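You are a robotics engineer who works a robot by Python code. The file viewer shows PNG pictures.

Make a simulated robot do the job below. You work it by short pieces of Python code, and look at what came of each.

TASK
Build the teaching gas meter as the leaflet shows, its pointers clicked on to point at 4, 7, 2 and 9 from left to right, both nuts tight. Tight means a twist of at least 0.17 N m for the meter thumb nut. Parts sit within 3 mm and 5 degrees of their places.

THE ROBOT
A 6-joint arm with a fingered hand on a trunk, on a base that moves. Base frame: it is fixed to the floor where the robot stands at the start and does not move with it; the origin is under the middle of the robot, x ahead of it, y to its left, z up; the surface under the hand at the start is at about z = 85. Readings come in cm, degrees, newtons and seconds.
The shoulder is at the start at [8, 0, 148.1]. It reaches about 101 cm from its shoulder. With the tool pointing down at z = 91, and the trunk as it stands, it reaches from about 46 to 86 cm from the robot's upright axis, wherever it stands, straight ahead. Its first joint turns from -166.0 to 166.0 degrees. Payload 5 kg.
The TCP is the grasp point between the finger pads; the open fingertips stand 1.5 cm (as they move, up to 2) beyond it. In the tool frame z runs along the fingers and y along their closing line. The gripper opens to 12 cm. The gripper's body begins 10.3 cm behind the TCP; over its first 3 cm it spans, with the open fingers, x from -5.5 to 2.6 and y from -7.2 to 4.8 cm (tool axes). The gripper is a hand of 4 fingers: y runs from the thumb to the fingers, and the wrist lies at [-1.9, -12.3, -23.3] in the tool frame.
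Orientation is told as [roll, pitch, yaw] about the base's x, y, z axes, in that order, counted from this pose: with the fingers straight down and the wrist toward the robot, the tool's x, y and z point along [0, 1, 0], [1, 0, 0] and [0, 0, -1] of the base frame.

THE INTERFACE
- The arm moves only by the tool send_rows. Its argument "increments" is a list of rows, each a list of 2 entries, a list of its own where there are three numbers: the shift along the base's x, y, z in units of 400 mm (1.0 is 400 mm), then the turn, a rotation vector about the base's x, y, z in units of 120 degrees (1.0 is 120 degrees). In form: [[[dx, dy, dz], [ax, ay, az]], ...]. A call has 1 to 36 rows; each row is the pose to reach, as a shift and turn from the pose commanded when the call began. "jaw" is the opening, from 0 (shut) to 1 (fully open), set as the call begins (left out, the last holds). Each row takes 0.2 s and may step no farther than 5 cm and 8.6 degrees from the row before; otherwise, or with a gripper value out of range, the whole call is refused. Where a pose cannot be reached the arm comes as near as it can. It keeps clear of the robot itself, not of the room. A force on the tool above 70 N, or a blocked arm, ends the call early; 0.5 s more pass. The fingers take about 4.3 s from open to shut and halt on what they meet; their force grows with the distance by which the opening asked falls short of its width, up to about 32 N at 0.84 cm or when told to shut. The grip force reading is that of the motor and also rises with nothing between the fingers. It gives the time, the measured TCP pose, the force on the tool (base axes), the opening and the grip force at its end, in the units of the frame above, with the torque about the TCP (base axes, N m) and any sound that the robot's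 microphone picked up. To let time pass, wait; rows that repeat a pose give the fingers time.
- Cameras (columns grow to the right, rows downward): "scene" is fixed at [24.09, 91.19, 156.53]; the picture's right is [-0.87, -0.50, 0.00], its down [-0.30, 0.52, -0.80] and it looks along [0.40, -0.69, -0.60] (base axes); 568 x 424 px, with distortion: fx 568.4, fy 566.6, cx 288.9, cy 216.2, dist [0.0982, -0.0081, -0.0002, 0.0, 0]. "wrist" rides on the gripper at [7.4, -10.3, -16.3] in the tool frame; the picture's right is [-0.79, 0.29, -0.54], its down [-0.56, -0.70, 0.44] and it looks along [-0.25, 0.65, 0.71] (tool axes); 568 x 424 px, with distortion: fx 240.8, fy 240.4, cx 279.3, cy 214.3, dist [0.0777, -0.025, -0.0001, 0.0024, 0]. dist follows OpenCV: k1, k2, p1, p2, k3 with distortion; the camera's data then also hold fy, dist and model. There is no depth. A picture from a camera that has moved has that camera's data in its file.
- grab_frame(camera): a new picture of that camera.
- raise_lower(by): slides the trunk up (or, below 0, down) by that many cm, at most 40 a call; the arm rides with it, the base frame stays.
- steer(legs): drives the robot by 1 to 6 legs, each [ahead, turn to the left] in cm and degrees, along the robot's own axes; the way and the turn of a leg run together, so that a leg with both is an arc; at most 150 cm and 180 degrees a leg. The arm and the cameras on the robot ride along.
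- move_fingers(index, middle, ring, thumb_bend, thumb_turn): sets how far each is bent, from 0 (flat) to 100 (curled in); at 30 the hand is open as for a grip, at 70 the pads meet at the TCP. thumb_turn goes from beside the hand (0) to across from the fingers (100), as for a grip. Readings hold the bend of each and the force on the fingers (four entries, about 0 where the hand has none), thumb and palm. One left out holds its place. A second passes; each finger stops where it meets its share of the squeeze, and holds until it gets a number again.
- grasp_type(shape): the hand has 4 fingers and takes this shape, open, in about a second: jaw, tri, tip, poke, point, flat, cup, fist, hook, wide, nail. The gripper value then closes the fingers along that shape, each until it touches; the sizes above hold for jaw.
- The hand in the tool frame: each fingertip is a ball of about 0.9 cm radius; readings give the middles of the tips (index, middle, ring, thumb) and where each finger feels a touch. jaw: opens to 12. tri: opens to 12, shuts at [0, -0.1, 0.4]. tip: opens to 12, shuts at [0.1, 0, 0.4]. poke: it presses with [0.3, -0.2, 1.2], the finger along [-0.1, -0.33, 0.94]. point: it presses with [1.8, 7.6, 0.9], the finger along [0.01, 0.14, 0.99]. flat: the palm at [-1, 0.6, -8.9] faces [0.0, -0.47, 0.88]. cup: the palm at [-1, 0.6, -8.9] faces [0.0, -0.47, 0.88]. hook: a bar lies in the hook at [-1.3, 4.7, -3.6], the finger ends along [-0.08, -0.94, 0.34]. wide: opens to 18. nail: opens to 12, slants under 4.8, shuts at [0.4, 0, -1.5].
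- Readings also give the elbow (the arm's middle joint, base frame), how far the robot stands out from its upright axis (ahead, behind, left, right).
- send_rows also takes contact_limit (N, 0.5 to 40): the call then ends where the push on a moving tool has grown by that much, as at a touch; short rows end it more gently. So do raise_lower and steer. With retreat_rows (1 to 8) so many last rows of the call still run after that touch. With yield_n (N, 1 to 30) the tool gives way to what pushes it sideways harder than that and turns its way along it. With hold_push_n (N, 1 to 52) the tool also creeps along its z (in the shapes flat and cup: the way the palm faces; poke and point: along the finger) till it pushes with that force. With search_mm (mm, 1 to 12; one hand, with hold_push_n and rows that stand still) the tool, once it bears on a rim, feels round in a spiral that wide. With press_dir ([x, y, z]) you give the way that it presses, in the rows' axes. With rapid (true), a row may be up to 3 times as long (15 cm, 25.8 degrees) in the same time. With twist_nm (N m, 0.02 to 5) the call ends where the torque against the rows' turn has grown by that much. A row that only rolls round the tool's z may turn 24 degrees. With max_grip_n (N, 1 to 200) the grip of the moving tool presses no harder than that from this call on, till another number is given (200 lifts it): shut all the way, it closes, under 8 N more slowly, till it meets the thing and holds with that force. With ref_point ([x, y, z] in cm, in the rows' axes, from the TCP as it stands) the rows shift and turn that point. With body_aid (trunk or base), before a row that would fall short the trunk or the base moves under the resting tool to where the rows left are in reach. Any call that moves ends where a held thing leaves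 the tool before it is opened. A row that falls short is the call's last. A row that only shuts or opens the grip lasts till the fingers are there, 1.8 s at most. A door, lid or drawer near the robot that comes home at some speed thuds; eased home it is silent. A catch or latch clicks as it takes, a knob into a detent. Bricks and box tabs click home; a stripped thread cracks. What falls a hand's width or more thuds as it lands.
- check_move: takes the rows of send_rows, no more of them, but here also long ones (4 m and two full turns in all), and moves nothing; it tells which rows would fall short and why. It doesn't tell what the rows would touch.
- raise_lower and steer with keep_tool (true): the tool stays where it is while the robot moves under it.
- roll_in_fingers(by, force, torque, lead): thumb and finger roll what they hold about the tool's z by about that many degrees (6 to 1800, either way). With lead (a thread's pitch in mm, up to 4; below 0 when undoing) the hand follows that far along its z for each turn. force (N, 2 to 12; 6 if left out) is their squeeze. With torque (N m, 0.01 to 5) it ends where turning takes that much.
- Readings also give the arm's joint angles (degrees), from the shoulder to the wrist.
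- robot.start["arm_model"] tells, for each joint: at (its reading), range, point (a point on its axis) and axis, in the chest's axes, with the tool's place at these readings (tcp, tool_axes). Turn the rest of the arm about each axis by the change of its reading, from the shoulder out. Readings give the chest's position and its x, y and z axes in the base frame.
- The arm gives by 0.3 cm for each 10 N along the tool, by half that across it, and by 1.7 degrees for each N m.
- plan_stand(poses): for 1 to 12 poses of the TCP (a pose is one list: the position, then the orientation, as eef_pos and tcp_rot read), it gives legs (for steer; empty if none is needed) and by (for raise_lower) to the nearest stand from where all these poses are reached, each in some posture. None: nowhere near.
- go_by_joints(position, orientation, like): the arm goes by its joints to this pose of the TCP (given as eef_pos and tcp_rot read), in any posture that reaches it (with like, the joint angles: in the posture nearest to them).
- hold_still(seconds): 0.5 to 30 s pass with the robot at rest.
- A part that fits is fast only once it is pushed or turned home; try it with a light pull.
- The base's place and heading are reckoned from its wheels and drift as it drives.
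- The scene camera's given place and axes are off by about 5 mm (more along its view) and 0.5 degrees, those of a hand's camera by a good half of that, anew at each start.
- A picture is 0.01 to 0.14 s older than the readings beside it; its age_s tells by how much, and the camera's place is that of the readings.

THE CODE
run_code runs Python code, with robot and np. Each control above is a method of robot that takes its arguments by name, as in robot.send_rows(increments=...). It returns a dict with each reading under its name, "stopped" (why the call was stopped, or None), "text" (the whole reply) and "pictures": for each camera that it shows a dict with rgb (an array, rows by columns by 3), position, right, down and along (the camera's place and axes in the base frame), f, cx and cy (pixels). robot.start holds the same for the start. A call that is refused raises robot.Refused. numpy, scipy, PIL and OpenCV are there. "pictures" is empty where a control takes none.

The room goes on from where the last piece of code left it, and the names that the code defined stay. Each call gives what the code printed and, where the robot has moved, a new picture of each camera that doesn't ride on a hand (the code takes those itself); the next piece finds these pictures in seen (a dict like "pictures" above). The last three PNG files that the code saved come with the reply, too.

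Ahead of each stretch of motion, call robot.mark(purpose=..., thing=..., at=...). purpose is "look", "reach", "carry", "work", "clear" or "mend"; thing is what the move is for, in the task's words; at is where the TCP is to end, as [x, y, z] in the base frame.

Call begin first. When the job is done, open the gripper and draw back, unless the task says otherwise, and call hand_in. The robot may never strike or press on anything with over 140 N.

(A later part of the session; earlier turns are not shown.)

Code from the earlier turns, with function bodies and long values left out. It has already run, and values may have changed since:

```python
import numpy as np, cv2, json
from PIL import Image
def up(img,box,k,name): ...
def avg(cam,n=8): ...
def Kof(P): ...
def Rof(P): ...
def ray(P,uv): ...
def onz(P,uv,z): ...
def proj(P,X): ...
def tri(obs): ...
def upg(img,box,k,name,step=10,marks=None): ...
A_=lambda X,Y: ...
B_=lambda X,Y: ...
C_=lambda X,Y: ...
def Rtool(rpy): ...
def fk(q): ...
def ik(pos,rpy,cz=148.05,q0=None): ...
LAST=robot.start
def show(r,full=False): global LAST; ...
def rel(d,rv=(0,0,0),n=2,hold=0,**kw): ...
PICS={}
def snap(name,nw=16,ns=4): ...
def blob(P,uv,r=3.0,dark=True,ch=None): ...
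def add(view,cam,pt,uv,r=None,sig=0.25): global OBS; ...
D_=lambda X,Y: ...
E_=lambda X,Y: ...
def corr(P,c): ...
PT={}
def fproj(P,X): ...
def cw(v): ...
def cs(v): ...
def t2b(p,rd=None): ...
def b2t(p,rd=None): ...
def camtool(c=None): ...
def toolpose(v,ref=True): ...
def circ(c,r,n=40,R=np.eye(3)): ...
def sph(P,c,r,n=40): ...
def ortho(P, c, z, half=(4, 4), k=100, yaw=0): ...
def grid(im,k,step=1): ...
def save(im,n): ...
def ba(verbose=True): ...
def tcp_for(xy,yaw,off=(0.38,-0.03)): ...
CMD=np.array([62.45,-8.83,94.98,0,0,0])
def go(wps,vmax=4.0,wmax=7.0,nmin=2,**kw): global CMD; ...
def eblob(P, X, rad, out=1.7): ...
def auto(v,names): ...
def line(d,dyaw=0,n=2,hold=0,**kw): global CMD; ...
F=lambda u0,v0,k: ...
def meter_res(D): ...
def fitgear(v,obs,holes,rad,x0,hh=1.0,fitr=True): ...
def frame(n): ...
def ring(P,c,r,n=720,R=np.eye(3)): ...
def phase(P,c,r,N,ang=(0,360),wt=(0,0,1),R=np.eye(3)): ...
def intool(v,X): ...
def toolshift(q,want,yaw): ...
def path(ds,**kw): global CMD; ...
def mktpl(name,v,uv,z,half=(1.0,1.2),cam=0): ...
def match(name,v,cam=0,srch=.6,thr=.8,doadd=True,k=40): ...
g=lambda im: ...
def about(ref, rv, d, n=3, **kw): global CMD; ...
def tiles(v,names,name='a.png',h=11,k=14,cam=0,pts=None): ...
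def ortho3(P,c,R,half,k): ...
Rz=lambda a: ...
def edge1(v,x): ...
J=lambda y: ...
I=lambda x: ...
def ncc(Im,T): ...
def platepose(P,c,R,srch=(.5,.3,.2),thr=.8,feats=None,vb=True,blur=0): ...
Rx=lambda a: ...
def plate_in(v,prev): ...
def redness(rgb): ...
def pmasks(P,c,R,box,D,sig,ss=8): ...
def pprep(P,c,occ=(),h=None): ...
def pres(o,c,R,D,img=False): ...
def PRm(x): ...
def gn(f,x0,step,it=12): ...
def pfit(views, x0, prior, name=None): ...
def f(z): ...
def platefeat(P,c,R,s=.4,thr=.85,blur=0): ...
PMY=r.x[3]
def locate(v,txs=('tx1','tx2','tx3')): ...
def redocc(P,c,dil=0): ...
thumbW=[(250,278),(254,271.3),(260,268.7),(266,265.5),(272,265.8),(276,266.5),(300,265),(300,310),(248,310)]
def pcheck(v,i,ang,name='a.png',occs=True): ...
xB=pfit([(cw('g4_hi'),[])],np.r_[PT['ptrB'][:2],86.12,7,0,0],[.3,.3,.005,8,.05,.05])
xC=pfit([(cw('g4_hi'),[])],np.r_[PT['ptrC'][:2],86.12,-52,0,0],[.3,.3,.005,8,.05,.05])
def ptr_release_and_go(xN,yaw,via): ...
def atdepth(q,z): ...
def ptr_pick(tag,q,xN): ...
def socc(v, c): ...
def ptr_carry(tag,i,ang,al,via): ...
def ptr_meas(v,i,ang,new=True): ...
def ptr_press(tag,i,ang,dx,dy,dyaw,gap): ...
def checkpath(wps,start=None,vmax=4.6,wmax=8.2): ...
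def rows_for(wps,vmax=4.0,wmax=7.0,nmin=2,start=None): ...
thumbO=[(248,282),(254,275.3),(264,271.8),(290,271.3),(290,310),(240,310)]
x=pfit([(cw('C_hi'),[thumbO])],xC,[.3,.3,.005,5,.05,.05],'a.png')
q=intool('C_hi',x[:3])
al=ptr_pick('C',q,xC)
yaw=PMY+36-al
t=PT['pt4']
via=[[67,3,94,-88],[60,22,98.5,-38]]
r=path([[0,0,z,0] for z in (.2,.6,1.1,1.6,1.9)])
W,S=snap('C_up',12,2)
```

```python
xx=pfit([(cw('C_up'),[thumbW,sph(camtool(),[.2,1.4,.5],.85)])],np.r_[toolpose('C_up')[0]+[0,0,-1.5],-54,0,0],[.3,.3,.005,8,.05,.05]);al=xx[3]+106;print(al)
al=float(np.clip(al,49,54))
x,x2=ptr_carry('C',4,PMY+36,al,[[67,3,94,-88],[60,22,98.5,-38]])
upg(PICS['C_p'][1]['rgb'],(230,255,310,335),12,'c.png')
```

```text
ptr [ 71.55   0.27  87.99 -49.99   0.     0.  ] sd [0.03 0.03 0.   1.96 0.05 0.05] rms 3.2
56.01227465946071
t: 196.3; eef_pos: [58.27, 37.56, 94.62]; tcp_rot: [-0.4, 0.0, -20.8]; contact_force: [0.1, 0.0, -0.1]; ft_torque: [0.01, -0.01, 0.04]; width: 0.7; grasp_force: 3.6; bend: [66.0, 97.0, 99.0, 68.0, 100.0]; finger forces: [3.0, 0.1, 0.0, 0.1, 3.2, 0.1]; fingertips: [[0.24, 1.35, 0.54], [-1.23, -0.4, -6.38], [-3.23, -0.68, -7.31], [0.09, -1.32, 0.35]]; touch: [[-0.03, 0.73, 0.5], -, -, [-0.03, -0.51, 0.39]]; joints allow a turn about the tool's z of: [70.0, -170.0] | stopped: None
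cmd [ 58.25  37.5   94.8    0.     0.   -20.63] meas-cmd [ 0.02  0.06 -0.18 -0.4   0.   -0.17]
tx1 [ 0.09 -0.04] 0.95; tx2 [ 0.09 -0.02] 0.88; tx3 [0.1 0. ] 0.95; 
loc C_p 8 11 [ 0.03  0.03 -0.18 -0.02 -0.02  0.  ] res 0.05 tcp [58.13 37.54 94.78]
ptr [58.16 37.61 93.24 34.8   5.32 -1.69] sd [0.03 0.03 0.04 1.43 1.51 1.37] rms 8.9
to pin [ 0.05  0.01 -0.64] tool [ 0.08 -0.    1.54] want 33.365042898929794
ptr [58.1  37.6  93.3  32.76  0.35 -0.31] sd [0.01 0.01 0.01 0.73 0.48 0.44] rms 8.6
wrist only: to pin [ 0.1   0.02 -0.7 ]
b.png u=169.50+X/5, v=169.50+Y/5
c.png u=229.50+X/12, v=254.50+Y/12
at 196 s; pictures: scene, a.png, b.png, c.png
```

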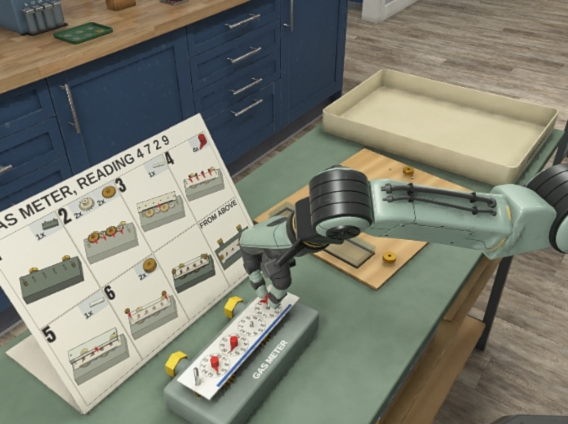

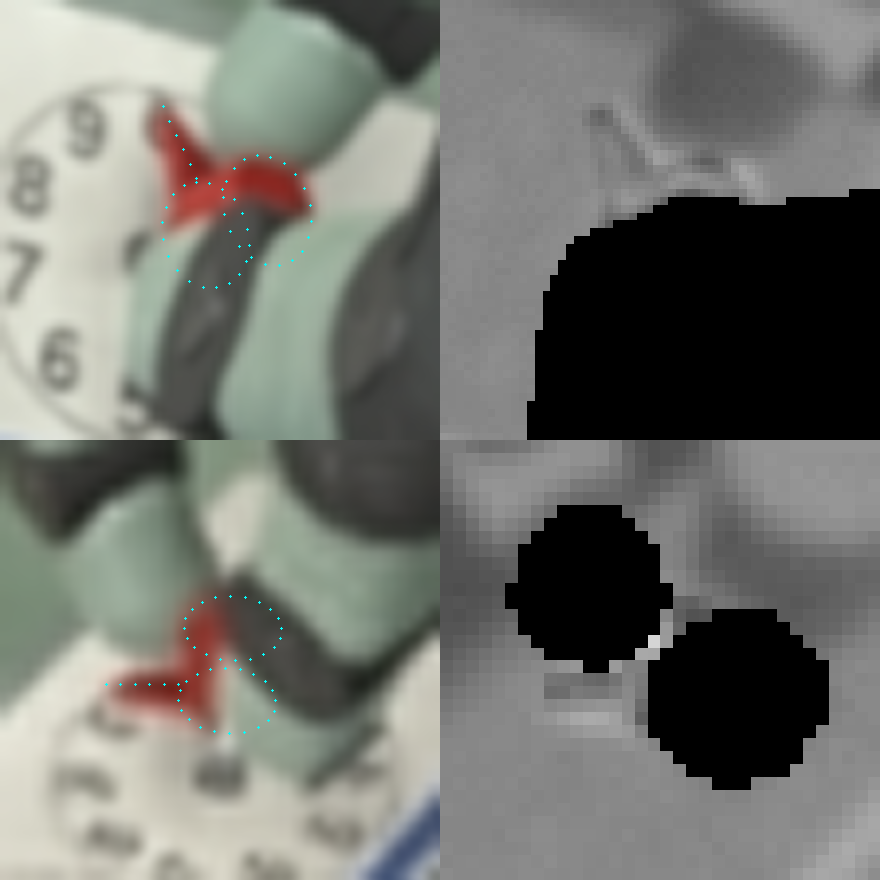

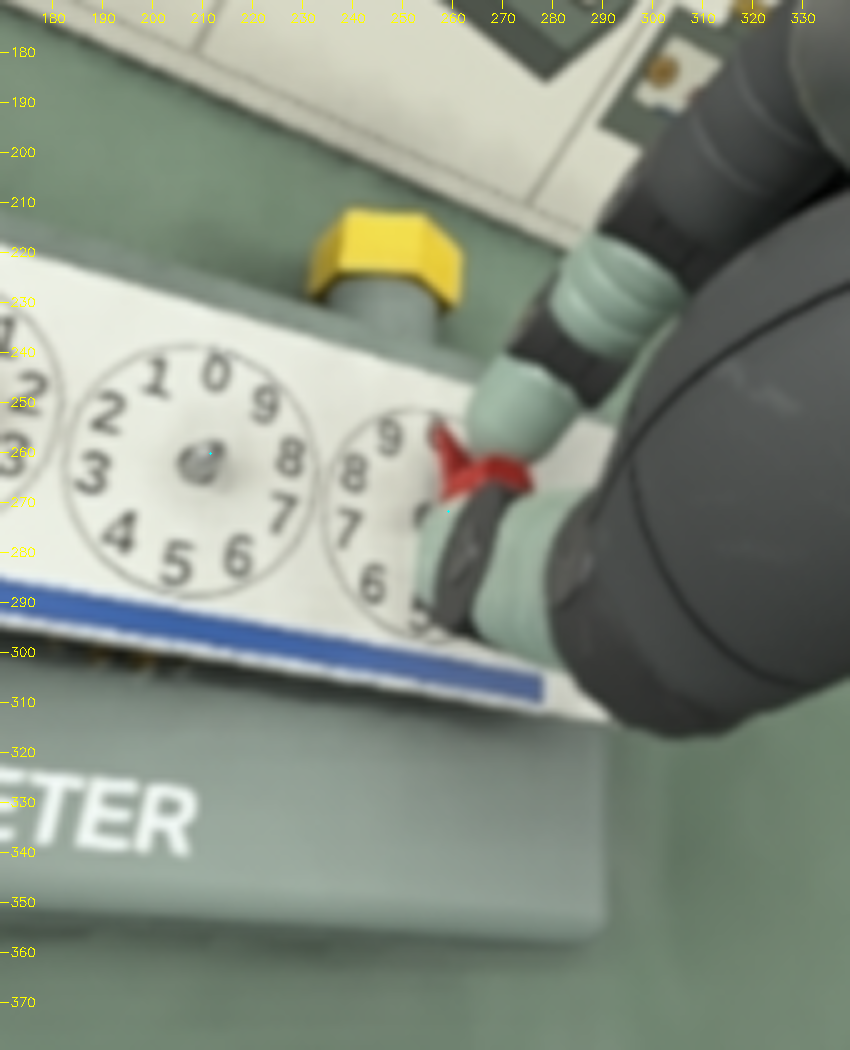

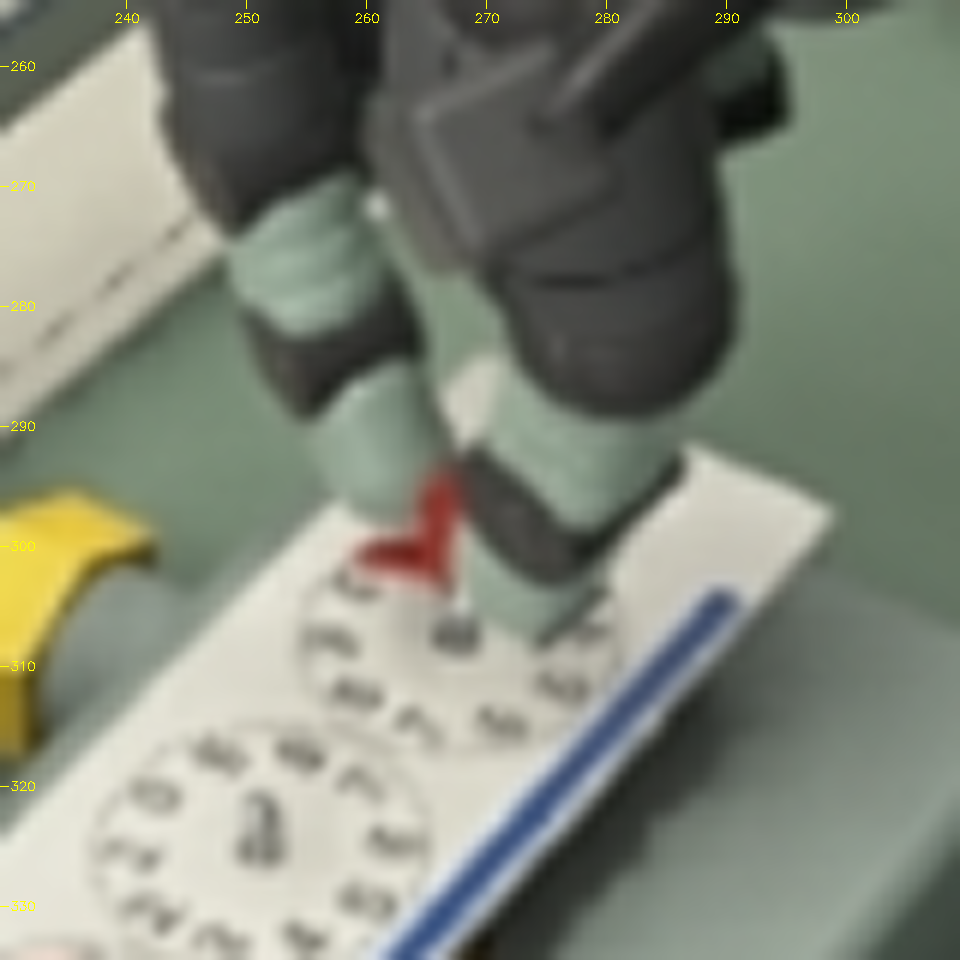

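```python
ptr_press('C',4,PMY+36,.07,.01,0,.68)
```

```text
t: 199.3; eef_pos: [58.23, 37.55, 93.34]; tcp_rot: [-0.3, 0.1, -20.9]; contact_force: [0.3, 1.5, 1.2]; ft_torque: [-0.02, 0.0, 0.02]; width: 0.69; grasp_force: 4.6; bend: [67.0, 99.0, 100.0, 68.0, 100.0]; finger forces: [5.2, 0.0, 0.0, 0.0, 5.5, 0.1]; fingertips: [[0.15, 1.33, 0.44], [-1.19, -0.32, -6.76], [-3.35, -0.58, -7.55], [0.09, -1.43, 0.42]]; touch: [[0.08, 0.57, 0.53], -, -, [0.01, -0.67, 0.47]]; joints allow a turn about the tool's z of: [70.0, -160.0]; heard: snap; stopped in row 12: the force on the tool changed by as much as was asked; the commanded pose now lies on the row's line, as far along as the tool got | stopped: stopped in row 12: the force on the tool changed by as much as was asked; the commanded pose now lies on the row's line, as far along as the tool got
cmd [ 58.32  37.51  93.34   0.     0.   -20.63] meas-cmd [-0.09  0.04  0.   -0.3   0.1  -0.27]
tx1 [ 0.04 -0.03] 0.95; tx2 [ 0.03 -0.03] 0.89; tx3 [ 0.03 -0.03] 0.95; 
loc C_in 8 11 [-0.04  0.05  0.01 -0.03  0.06  0.03] res 0.03 tcp [58.25 37.55 93.43]
ptr [58.2  37.61 91.93 31.78  0.02 -0.04] sd [0.01 0.01 0.03 0.75 0.1  0.1 ] rms 8.8
want 33.4
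b.png u=219.50+X/8, v=214.50+Y/8
t: 200.5; eef_pos: [58.36, 37.52, 93.33]; tcp_rot: [-0.5, 0.1, -20.7]; contact_force: [-0.4, 1.6, -0.5]; mean force: [-1.18, 2.16, -1.39]; ft_torque: [0.04, 0.02, 0.0]; width: 0.7; grasp_force: 5.4; bend: [67.0, 99.0, 100.0, 68.0, 100.0]; finger forces: [3.9, 0.0, 0.1, 0.0, 5.8, 0.0]; fingertips: [[0.2, 1.2, 0.51], [-1.19, -0.32, -6.76], [-3.35, -0.58, -7.55], [0.09, -1.43, 0.42]]; touch: [[0.12, 0.62, 0.51], -, -, [0.05, -0.53, 0.35]]; joints allow a turn about the tool's z of: [70.0, -160.0] | stopped: None
cmd [ 58.32  37.51  93.64   0.     0.   -20.63] meas-cmd [ 0.04  0.01 -0.31 -0.5   0.1  -0.07]
tx1 [0.02 0.05] 0.95; tx2 [0.01 0.06] 0.88; tx3 [0.02 0.08] 0.95; 
loc C_pull 8 11 [ 0.1   0.01 -0.04 -0.04  0.06  0.02] res 0.06 tcp [58.27 37.53 93.51]
ptr [58.21 37.62 91.93 30.92  0.01 -0.03] sd [0.01 0.01 0.03 0.81 0.1  0.1 ] rms 8.5
want 33.4
at 201 s; pictures: scene, b.png
```

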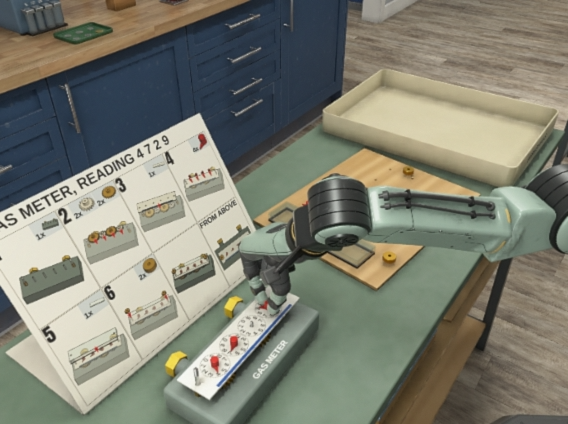

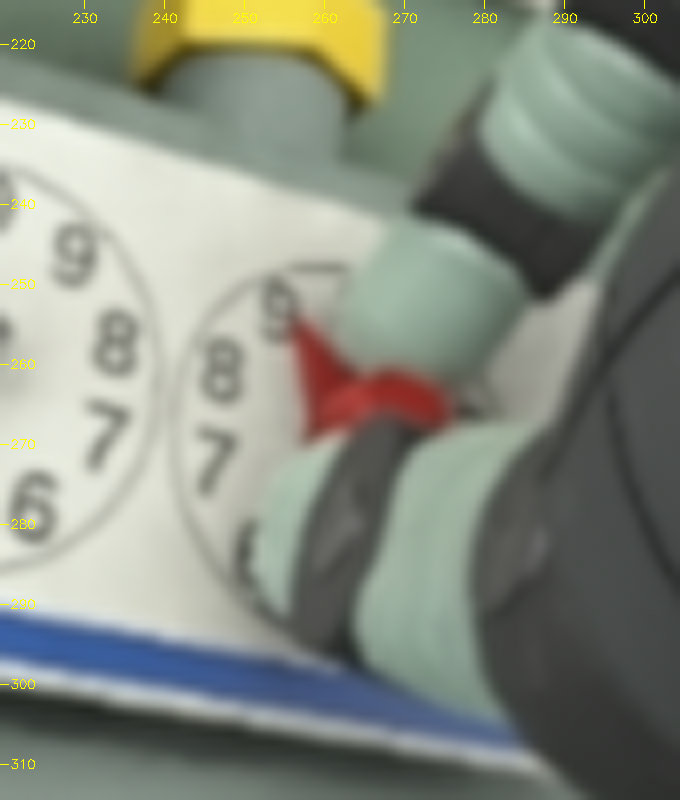

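```python
ptr_release_and_go(xB,-47,[[63,18,97.5,-35]])
W,S=snap('B_hi')
thumbO=[(248,284),(254,277),(264,273.5),(290,273),(290,310),(240,310)]
x=pfit([(cw('B_hi'),[thumbO])],xB,[.3,.3,.005,5,.05,.05],'a.png');q=intool('B_hi',x[:3]);print(q,toolpose('B_hi')[0])
upg(W['rgb'],(0,0,568,424),2,'b.png',50)
x1=pfit([(cs('B_hi'),[])],np.r_[PT['pt4'][:2],91.95,33,0,0],[.05,.05,.03,8,.1,.1],'c.png')
```

```text
t: 202.4; eef_pos: [58.43, 37.36, 93.54]; tcp_rot: [-0.5, 0.1, -20.7]; contact_force: [0.0, -0.4, -0.1]; mean force: [-0.06, 0.67, -0.28]; ft_torque: [-0.01, 0.02, 0.02]; width: 2.31; grasp_force: 0.2; bend: [61.0, 93.0, 95.0, 62.0, 100.0]; finger forces: [0.0, 0.0, 0.1, 0.1, 0.0, 0.0]; fingertips: [[0.07, 2.06, 0.56], [-1.15, -0.55, -5.65], [-3.32, -0.79, -6.55], [0.02, -2.22, 0.32]]; joints allow a turn about the tool's z of: [70.0, -160.0] | stopped: None
cmd [ 58.32  37.51  93.64   0.     0.   -20.63] meas-cmd [ 0.11 -0.15 -0.1  -0.5   0.1  -0.07]
t: 205.9; eef_pos: [69.91, 2.73, 88.88]; tcp_rot: [-0.1, 0.0, -46.7]; contact_force: [-0.3, -0.7, 0.4]; ft_torque: [0.03, -0.03, 0.0]; width: 2.36; grasp_force: 0.1; bend: [61.0, 93.0, 95.0, 62.0, 100.0]; finger forces: [0.0, 0.0, 0.1, 0.0, 0.0, 0.0]; fingertips: [[0.07, 2.06, 0.56], [-1.12, -0.35, -5.55], [-3.32, -0.79, -6.55], [0.02, -2.22, 0.32]]; joints allow a turn about the tool's z of: [70.0, -150.0] | stopped: None
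cmd [ 69.86   2.79  89.1    0.     0.   -47.  ] meas-cmd [ 0.05 -0.06 -0.22 -0.1   0.    0.3 ]
ptr [70.1   2.96 86.12  7.59 -0.01 -0.01] sd [0.01 0.01 0.   0.7  0.05 0.05] rms 6.6
[ 0.23816368 -0.09321457  2.90044518] [69.97945331  2.73180785 89.01980522]
b.png u=-0.50+X/2, v=-0.50+Y/2
ptr [58.23 37.6  91.96 33.75  0.   -0.  ] sd [0.01 0.02 0.02 1.08 0.1  0.1 ] rms 8.7
at 206 s; pictures: scene, a.png, b.png, c.png
```

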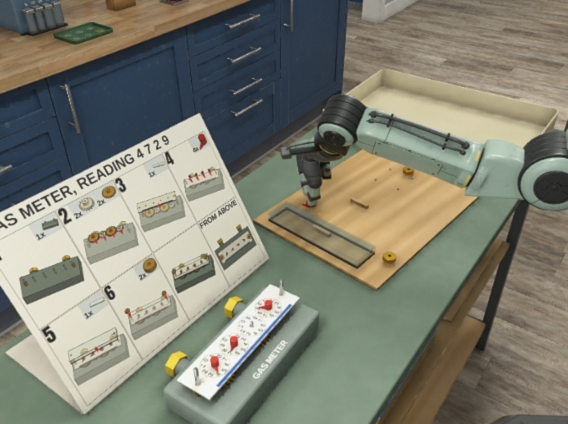

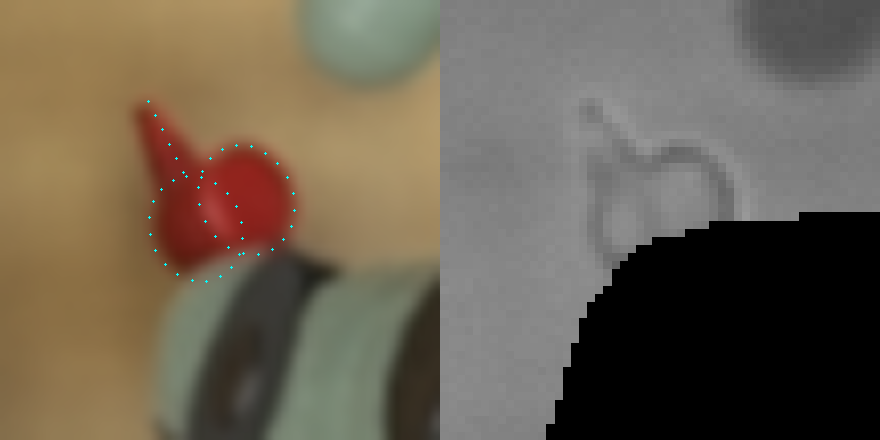

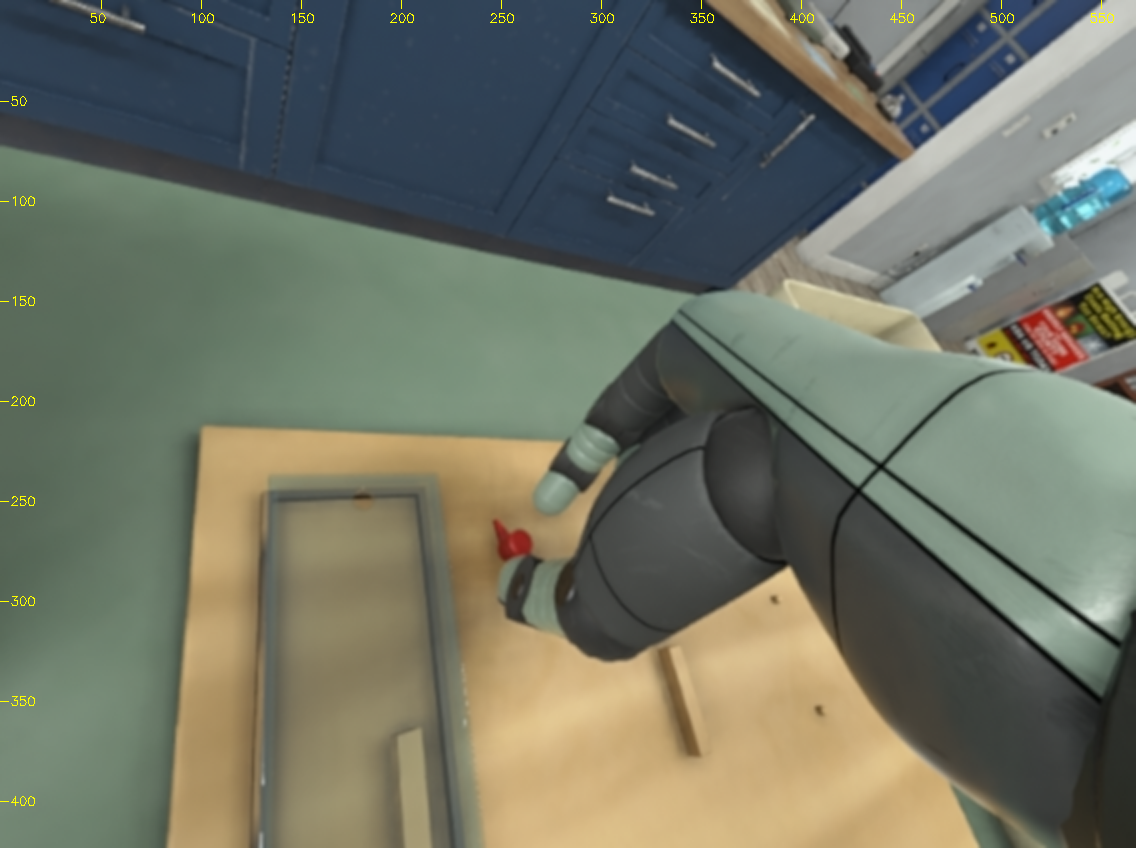

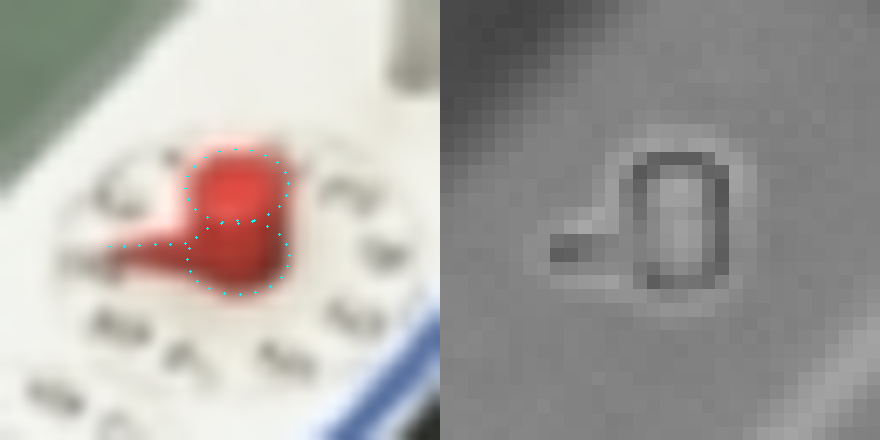

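```python
al=ptr_pick('B',q,xB)
```

```text
t: 208.1; eef_pos: [69.98, 2.85, 87.41]; tcp_rot: [-0.1, -0.1, -46.7]; contact_force: [-0.6, -0.3, 0.5]; ft_torque: [-0.01, -0.02, 0.01]; width: 2.37; grasp_force: 0.1; bend: [61.0, 93.0, 95.0, 62.0, 100.0]; finger forces: [0.9, 0.0, 0.0, 0.0, 0.0, 0.0]; fingertips: [[0.11, 1.98, 0.55], [-1.12, -0.35, -5.55], [-3.32, -0.79, -6.55], [0.02, -2.22, 0.32]]; touch: [[0.53, 2.28, 1.62], -, -, -]; joints allow a turn about the tool's z of: [60.0, -140.0]; stopped in row 9: the force on the tool changed by as much as was asked; the commanded pose now lies on the row's line, as far along as the tool got | stopped: stopped in row 9: the force on the tool changed by as much as was asked; the commanded pose now lies on the row's line, as far along as the tool got
cmd [ 69.95   2.94  87.41   0.     0.   -47.  ] meas-cmd [ 0.03 -0.09  0.   -0.1  -0.1   0.3 ]
ptr [69.92  3.   86.12  8.13 -0.01 -0.  ] sd [0.01 0.01 0.   0.7  0.05 0.05] rms 8.0
in tool [0.00728634 0.04037343 1.52      ]
t: 210.0; eef_pos: [69.94, 2.79, 87.47]; tcp_rot: [-0.1, -0.1, -46.8]; contact_force: [0.0, -0.3, 1.0]; mean force: [0.15, 0.03, 0.92]; ft_torque: [0.0, 0.0, 0.01]; width: 0.65; grasp_force: 4.4; bend: [67.0, 99.0, 100.0, 66.0, 100.0]; finger forces: [5.8, 0.0, 0.1, 0.1, 5.0, 0.0]; fingertips: [[0.31, 1.23, 0.57], [-1.1, -0.36, -6.58], [-3.29, -0.61, -7.45], [-0.02, -1.48, 0.31]]; touch: [[0.36, 0.56, 0.66], -, -, [0.07, -0.61, 0.45]]; joints allow a turn about the tool's z of: [60.0, -140.0] | stopped: None
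cmd [ 69.95   2.84  87.41   0.     0.   -47.  ] meas-cmd [-0.01 -0.05  0.06 -0.1  -0.1   0.2 ]
ptr [69.84  3.14 86.12 10.95 -0.01 -0.01] sd [0.01 0.02 0.   1.06 0.05 0.05] rms 8.5
grip [ 0.16065208 -0.32800293  1.5       ] alpha 57.7508052884794
b.png u=229.50+X/9, v=224.50+Y/9
at 210 s; pictures: scene, b.png
```

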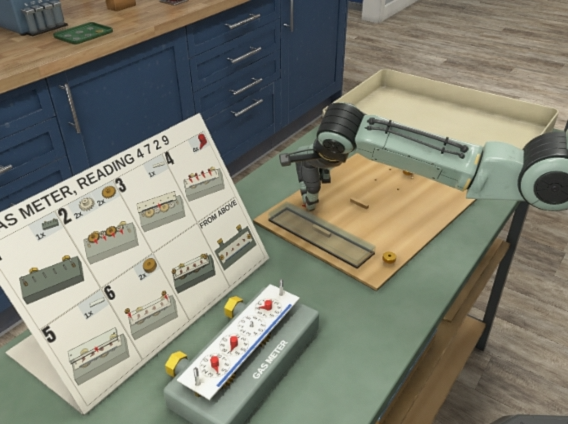

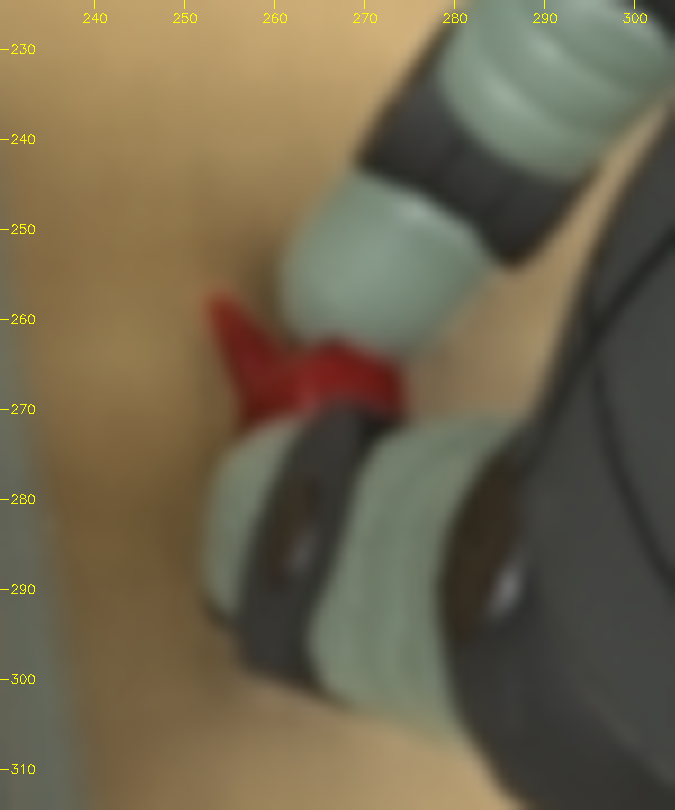

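```python
x,x2=ptr_carry('B',3,PMY+72,al,[[66,10,96,-36],[59.5,33,99.5,2]])
upg(PICS['B_p'][0]['rgb'],(230,225,305,315),9,'c.png')
```

```text
t: 213.7; eef_pos: [58.55, 41.91, 94.83]; tcp_rot: [-0.2, 0.3, 11.4]; contact_force: [0.2, -0.1, 1.1]; ft_torque: [-0.02, -0.02, 0.01]; width: 0.53; grasp_force: 5.5; bend: [67.0, 100.0, 100.0, 67.0, 100.0]; finger forces: [4.7, 0.1, 0.0, 0.0, 4.7, 0.0]; fingertips: [[0.27, 1.1, 0.51], [-1.11, -0.27, -6.88], [-3.26, -0.62, -7.62], [0.14, -1.5, 0.37]]; touch: [[0.14, 0.37, 0.58], -, -, [0.09, -0.6, 0.52]]; joints allow a turn about the tool's z of: [80.0, -120.0] | stopped: None
cmd [58.51 41.94 94.8   0.    0.   11.61] meas-cmd [ 0.04 -0.03  0.03 -0.2   0.3  -0.21]
tx1 [0.01 0.04] 0.95; tx2 [0.   0.03] 0.89; tx3 [0.   0.02] 0.95; 
loc B_p 6 9 [ 0.    0.07  0.07 -0.07  0.05  0.01] res 0.05 tcp [58.49 41.93 95.01]
ptr [58.21 42.09 93.5  70.28 -0.52 -5.46] sd [0.02 0.02 0.03 1.07 1.08 1.23] rms 9.3
to pin [ 0.2  -0.07 -0.89] tool [ 0.21 -0.24  1.51] want 69.3650428989298
ptr [58.12 42.09 93.53 66.47 -0.3   0.14] sd [0.01 0.01 0.01 0.77 0.45 0.45] rms 9.5
wrist only: to pin [ 0.29 -0.07 -0.92]
b.png u=169.50+X/5, v=169.50+Y/5
c.png u=229.50+X/9, v=224.50+Y/9
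at 214 s; pictures: scene, a.png, b.png, c.png
```

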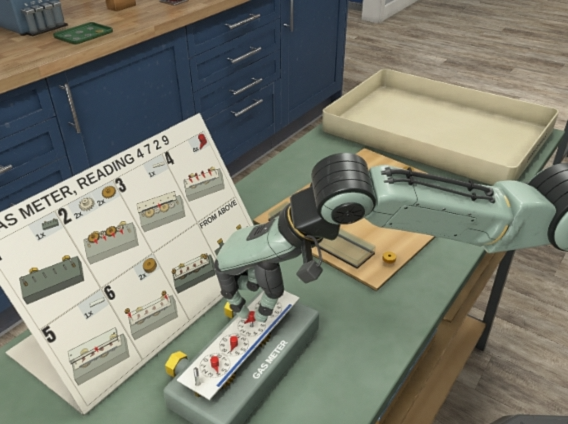

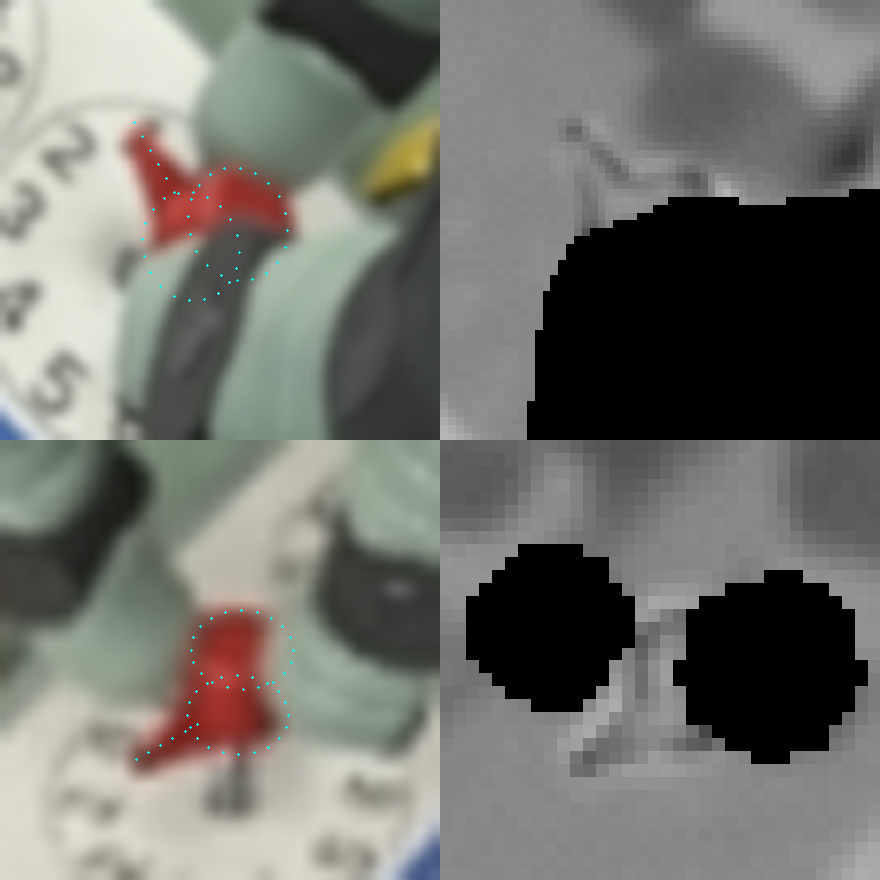

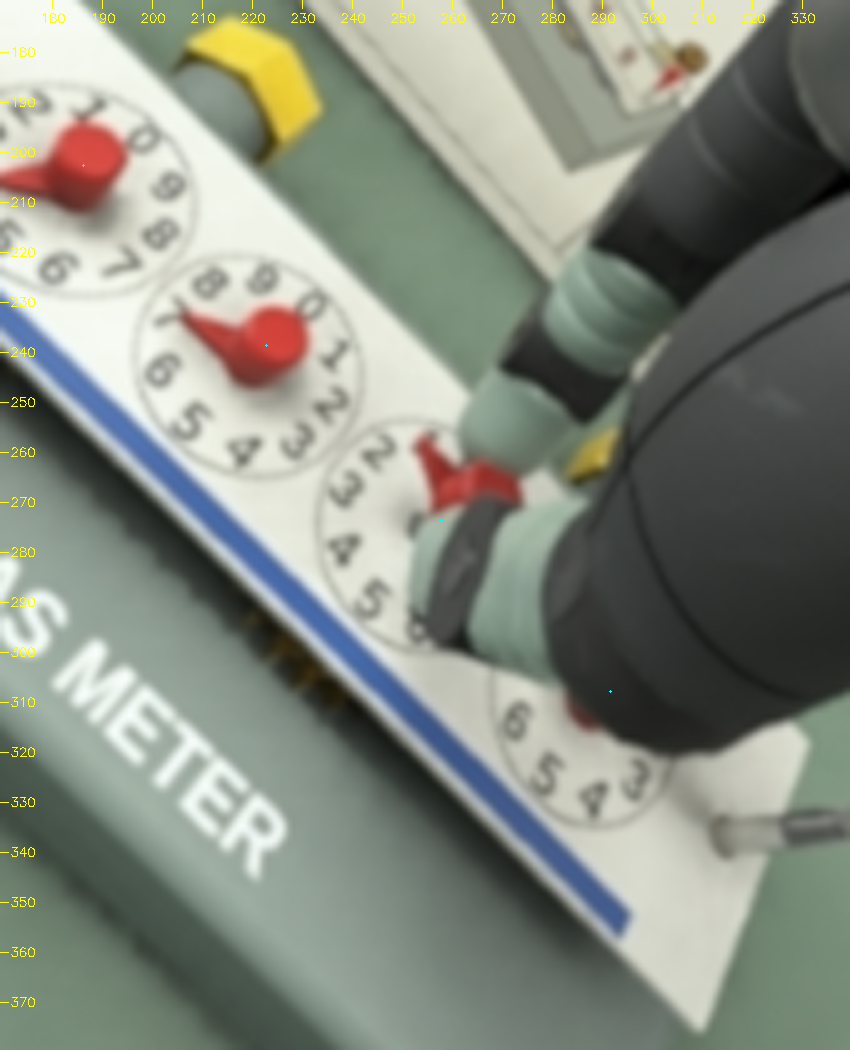

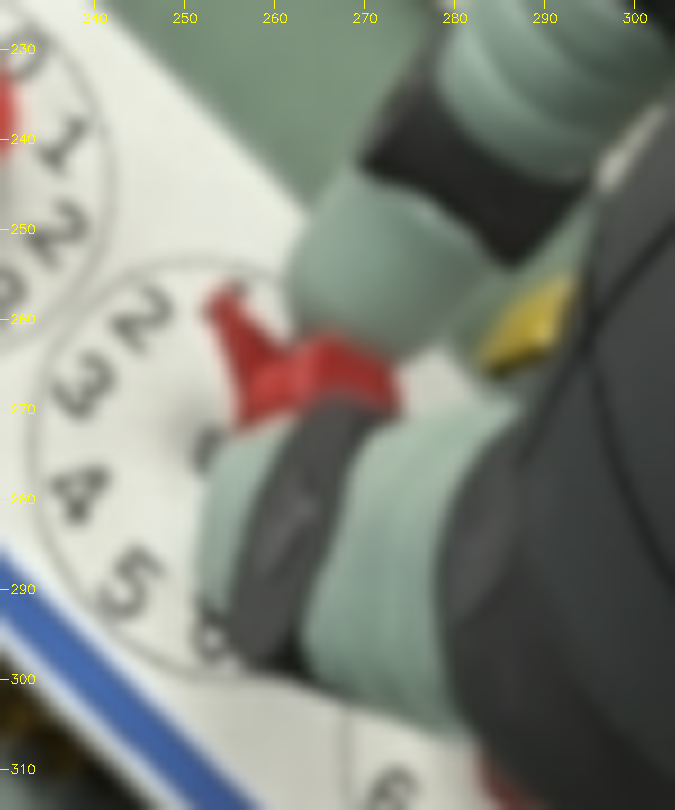

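```python
ptr_press('B',3,PMY+72,.22,-.07,.7,.9)
```

```text
t: 216.9; eef_pos: [58.76, 41.97, 93.44]; tcp_rot: [-0.1, 0.3, 12.4]; contact_force: [0.6, 0.2, 1.6]; ft_torque: [0.03, -0.01, 0.0]; width: 0.53; grasp_force: 5.4; bend: [67.0, 100.0, 100.0, 67.0, 100.0]; finger forces: [5.3, 0.0, 0.1, 0.1, 5.1, 0.0]; fingertips: [[0.27, 1.1, 0.51], [-1.11, -0.27, -6.88], [-3.26, -0.62, -7.62], [0.07, -1.58, 0.36]]; touch: [[0.16, 0.38, 0.48], -, -, [0.08, -0.83, 0.4]]; joints allow a turn about the tool's z of: [80.0, -110.0]; heard: snap; stopped in row 13: the force on the tool changed by as much as was asked; the commanded pose now lies on the row's line, as far along as the tool got | stopped: stopped in row 13: the force on the tool changed by as much as was asked; the commanded pose now lies on the row's line, as far along as the tool got
cmd [58.73 41.87 93.44  0.    0.   12.31] meas-cmd [ 0.03  0.1   0.   -0.1   0.3   0.09]
tx1 [-0.03  0.01] 0.95; tx2 [-0.04  0.01] 0.89; tx3 [-0.02  0.  ] 0.95; 
loc B_in 4 7 [ 0.03  0.04  0.06 -0.06  0.04 -0.11] res 0.06 tcp [58.65 41.94 93.47]
ptr [58.41 42.02 91.88 69.71  0.01 -0.01] sd [0.01 0.01 0.03 0.84 0.1  0.1 ] rms 9.1
want 69.4
b.png u=219.50+X/8, v=214.50+Y/8
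t: 218.1; eef_pos: [58.79, 41.82, 93.54]; tcp_rot: [-0.2, 0.3, 12.4]; contact_force: [-1.2, 1.2, -1.2]; mean force: [-0.68, 0.34, -0.59]; ft_torque: [0.01, 0.0, 0.0]; width: 0.53; grasp_force: 4.3; bend: [67.0, 100.0, 100.0, 67.0, 100.0]; finger forces: [4.8, 0.0, 0.0, 0.1, 5.1, 0.0]; fingertips: [[0.27, 1.1, 0.51], [-1.11, -0.27, -6.88], [-3.26, -0.62, -7.62], [0.08, -1.5, 0.41]]; touch: [[0.24, 0.36, 0.54], -, -, [0.1, -0.77, 0.54]]; joints allow a turn about the tool's z of: [80.0, -120.0] | stopped: None
cmd [58.73 41.87 93.74  0.    0.   12.31] meas-cmd [ 0.06 -0.05 -0.2  -0.2   0.3   0.09]
tx1 [ 0.06 -0.  ] 0.95; tx2 [0.05 0.02] 0.89; tx3 [0.07 0.05] 0.94; 
loc B_pull 5 8 [ 0.06  0.02 -0.16 -0.03  0.05 -0.09] res 0.06 tcp [58.66 41.92 93.57]
ptr [58.41 42.02 91.88 69.8   0.01 -0.01] sd [0.01 0.01 0.03 0.83 0.1  0.1 ] rms 9.1
want 69.4
at 218 s; pictures: scene, b.png
```

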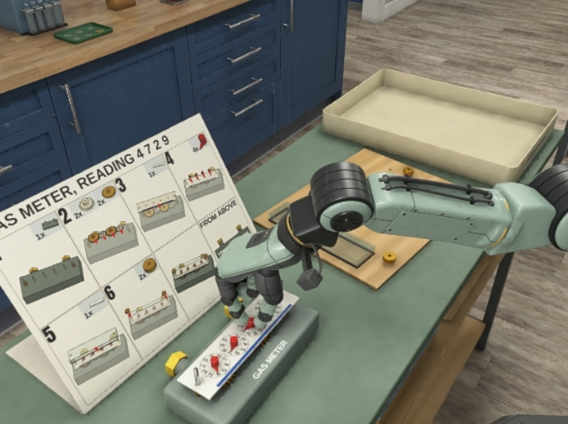

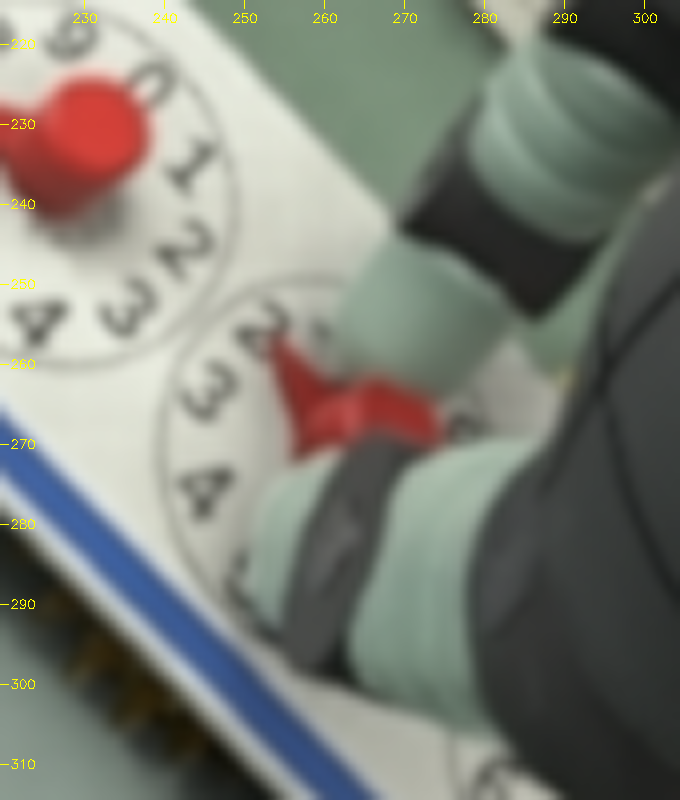

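```python
import inspect
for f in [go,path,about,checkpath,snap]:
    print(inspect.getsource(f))
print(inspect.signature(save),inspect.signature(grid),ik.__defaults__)
ims=[]
for v in ['start','A_hi','B_hi','C_hi']:
    ims.append(ortho(cw(v),[62.8,10.7],87.9,(5,14),40,yaw=79.5))
Image.fromarray(np.vstack(ims)).save('c1.png')
upg(cs('B_pull')['rgb'],(250,60,568,300),4,'c2.png',20)
```

```text
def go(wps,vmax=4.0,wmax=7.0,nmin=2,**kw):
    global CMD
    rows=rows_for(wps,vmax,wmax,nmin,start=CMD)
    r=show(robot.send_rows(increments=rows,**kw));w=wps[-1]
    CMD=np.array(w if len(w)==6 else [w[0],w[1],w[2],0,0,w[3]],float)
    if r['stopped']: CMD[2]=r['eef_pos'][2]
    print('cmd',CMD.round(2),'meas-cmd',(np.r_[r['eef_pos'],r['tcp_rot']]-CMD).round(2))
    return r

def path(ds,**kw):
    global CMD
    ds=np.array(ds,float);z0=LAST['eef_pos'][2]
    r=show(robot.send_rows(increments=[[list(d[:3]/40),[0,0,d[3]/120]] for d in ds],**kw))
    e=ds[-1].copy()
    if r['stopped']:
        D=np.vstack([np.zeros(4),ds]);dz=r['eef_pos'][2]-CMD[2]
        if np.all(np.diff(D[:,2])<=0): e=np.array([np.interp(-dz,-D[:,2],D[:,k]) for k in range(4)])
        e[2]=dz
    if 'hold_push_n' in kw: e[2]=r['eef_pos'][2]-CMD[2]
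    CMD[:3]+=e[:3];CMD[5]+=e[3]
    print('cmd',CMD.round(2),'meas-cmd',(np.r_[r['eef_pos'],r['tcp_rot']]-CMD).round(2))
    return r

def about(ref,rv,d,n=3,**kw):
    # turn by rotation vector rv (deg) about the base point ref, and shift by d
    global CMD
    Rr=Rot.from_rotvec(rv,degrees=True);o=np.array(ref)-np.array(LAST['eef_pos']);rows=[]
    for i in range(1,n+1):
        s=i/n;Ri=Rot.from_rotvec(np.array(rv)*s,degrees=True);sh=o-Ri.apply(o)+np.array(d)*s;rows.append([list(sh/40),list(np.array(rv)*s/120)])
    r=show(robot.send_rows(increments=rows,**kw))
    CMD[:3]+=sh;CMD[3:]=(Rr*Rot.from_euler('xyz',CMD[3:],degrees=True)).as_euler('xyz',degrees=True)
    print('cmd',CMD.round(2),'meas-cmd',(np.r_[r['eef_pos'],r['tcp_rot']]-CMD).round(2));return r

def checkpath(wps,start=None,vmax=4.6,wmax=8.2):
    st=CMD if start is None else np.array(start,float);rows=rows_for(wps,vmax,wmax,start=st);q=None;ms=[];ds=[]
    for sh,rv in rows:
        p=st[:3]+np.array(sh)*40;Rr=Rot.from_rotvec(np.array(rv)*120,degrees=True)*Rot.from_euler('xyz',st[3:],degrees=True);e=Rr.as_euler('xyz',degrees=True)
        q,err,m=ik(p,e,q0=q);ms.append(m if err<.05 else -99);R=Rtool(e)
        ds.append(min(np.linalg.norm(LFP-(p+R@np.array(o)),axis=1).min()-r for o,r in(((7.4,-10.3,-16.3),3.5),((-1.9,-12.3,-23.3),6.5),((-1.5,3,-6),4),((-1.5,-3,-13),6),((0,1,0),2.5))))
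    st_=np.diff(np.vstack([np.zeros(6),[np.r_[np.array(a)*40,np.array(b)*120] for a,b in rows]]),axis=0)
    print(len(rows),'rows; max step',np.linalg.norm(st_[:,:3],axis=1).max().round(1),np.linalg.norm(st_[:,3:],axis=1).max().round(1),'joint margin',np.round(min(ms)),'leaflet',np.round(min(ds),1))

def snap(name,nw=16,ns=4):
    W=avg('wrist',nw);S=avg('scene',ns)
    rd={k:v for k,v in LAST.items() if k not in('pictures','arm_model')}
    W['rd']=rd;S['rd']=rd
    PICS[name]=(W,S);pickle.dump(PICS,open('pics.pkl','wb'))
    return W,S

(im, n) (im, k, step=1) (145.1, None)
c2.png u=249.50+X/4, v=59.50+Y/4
at 218 s; pictures: c1.png, c2.png
```

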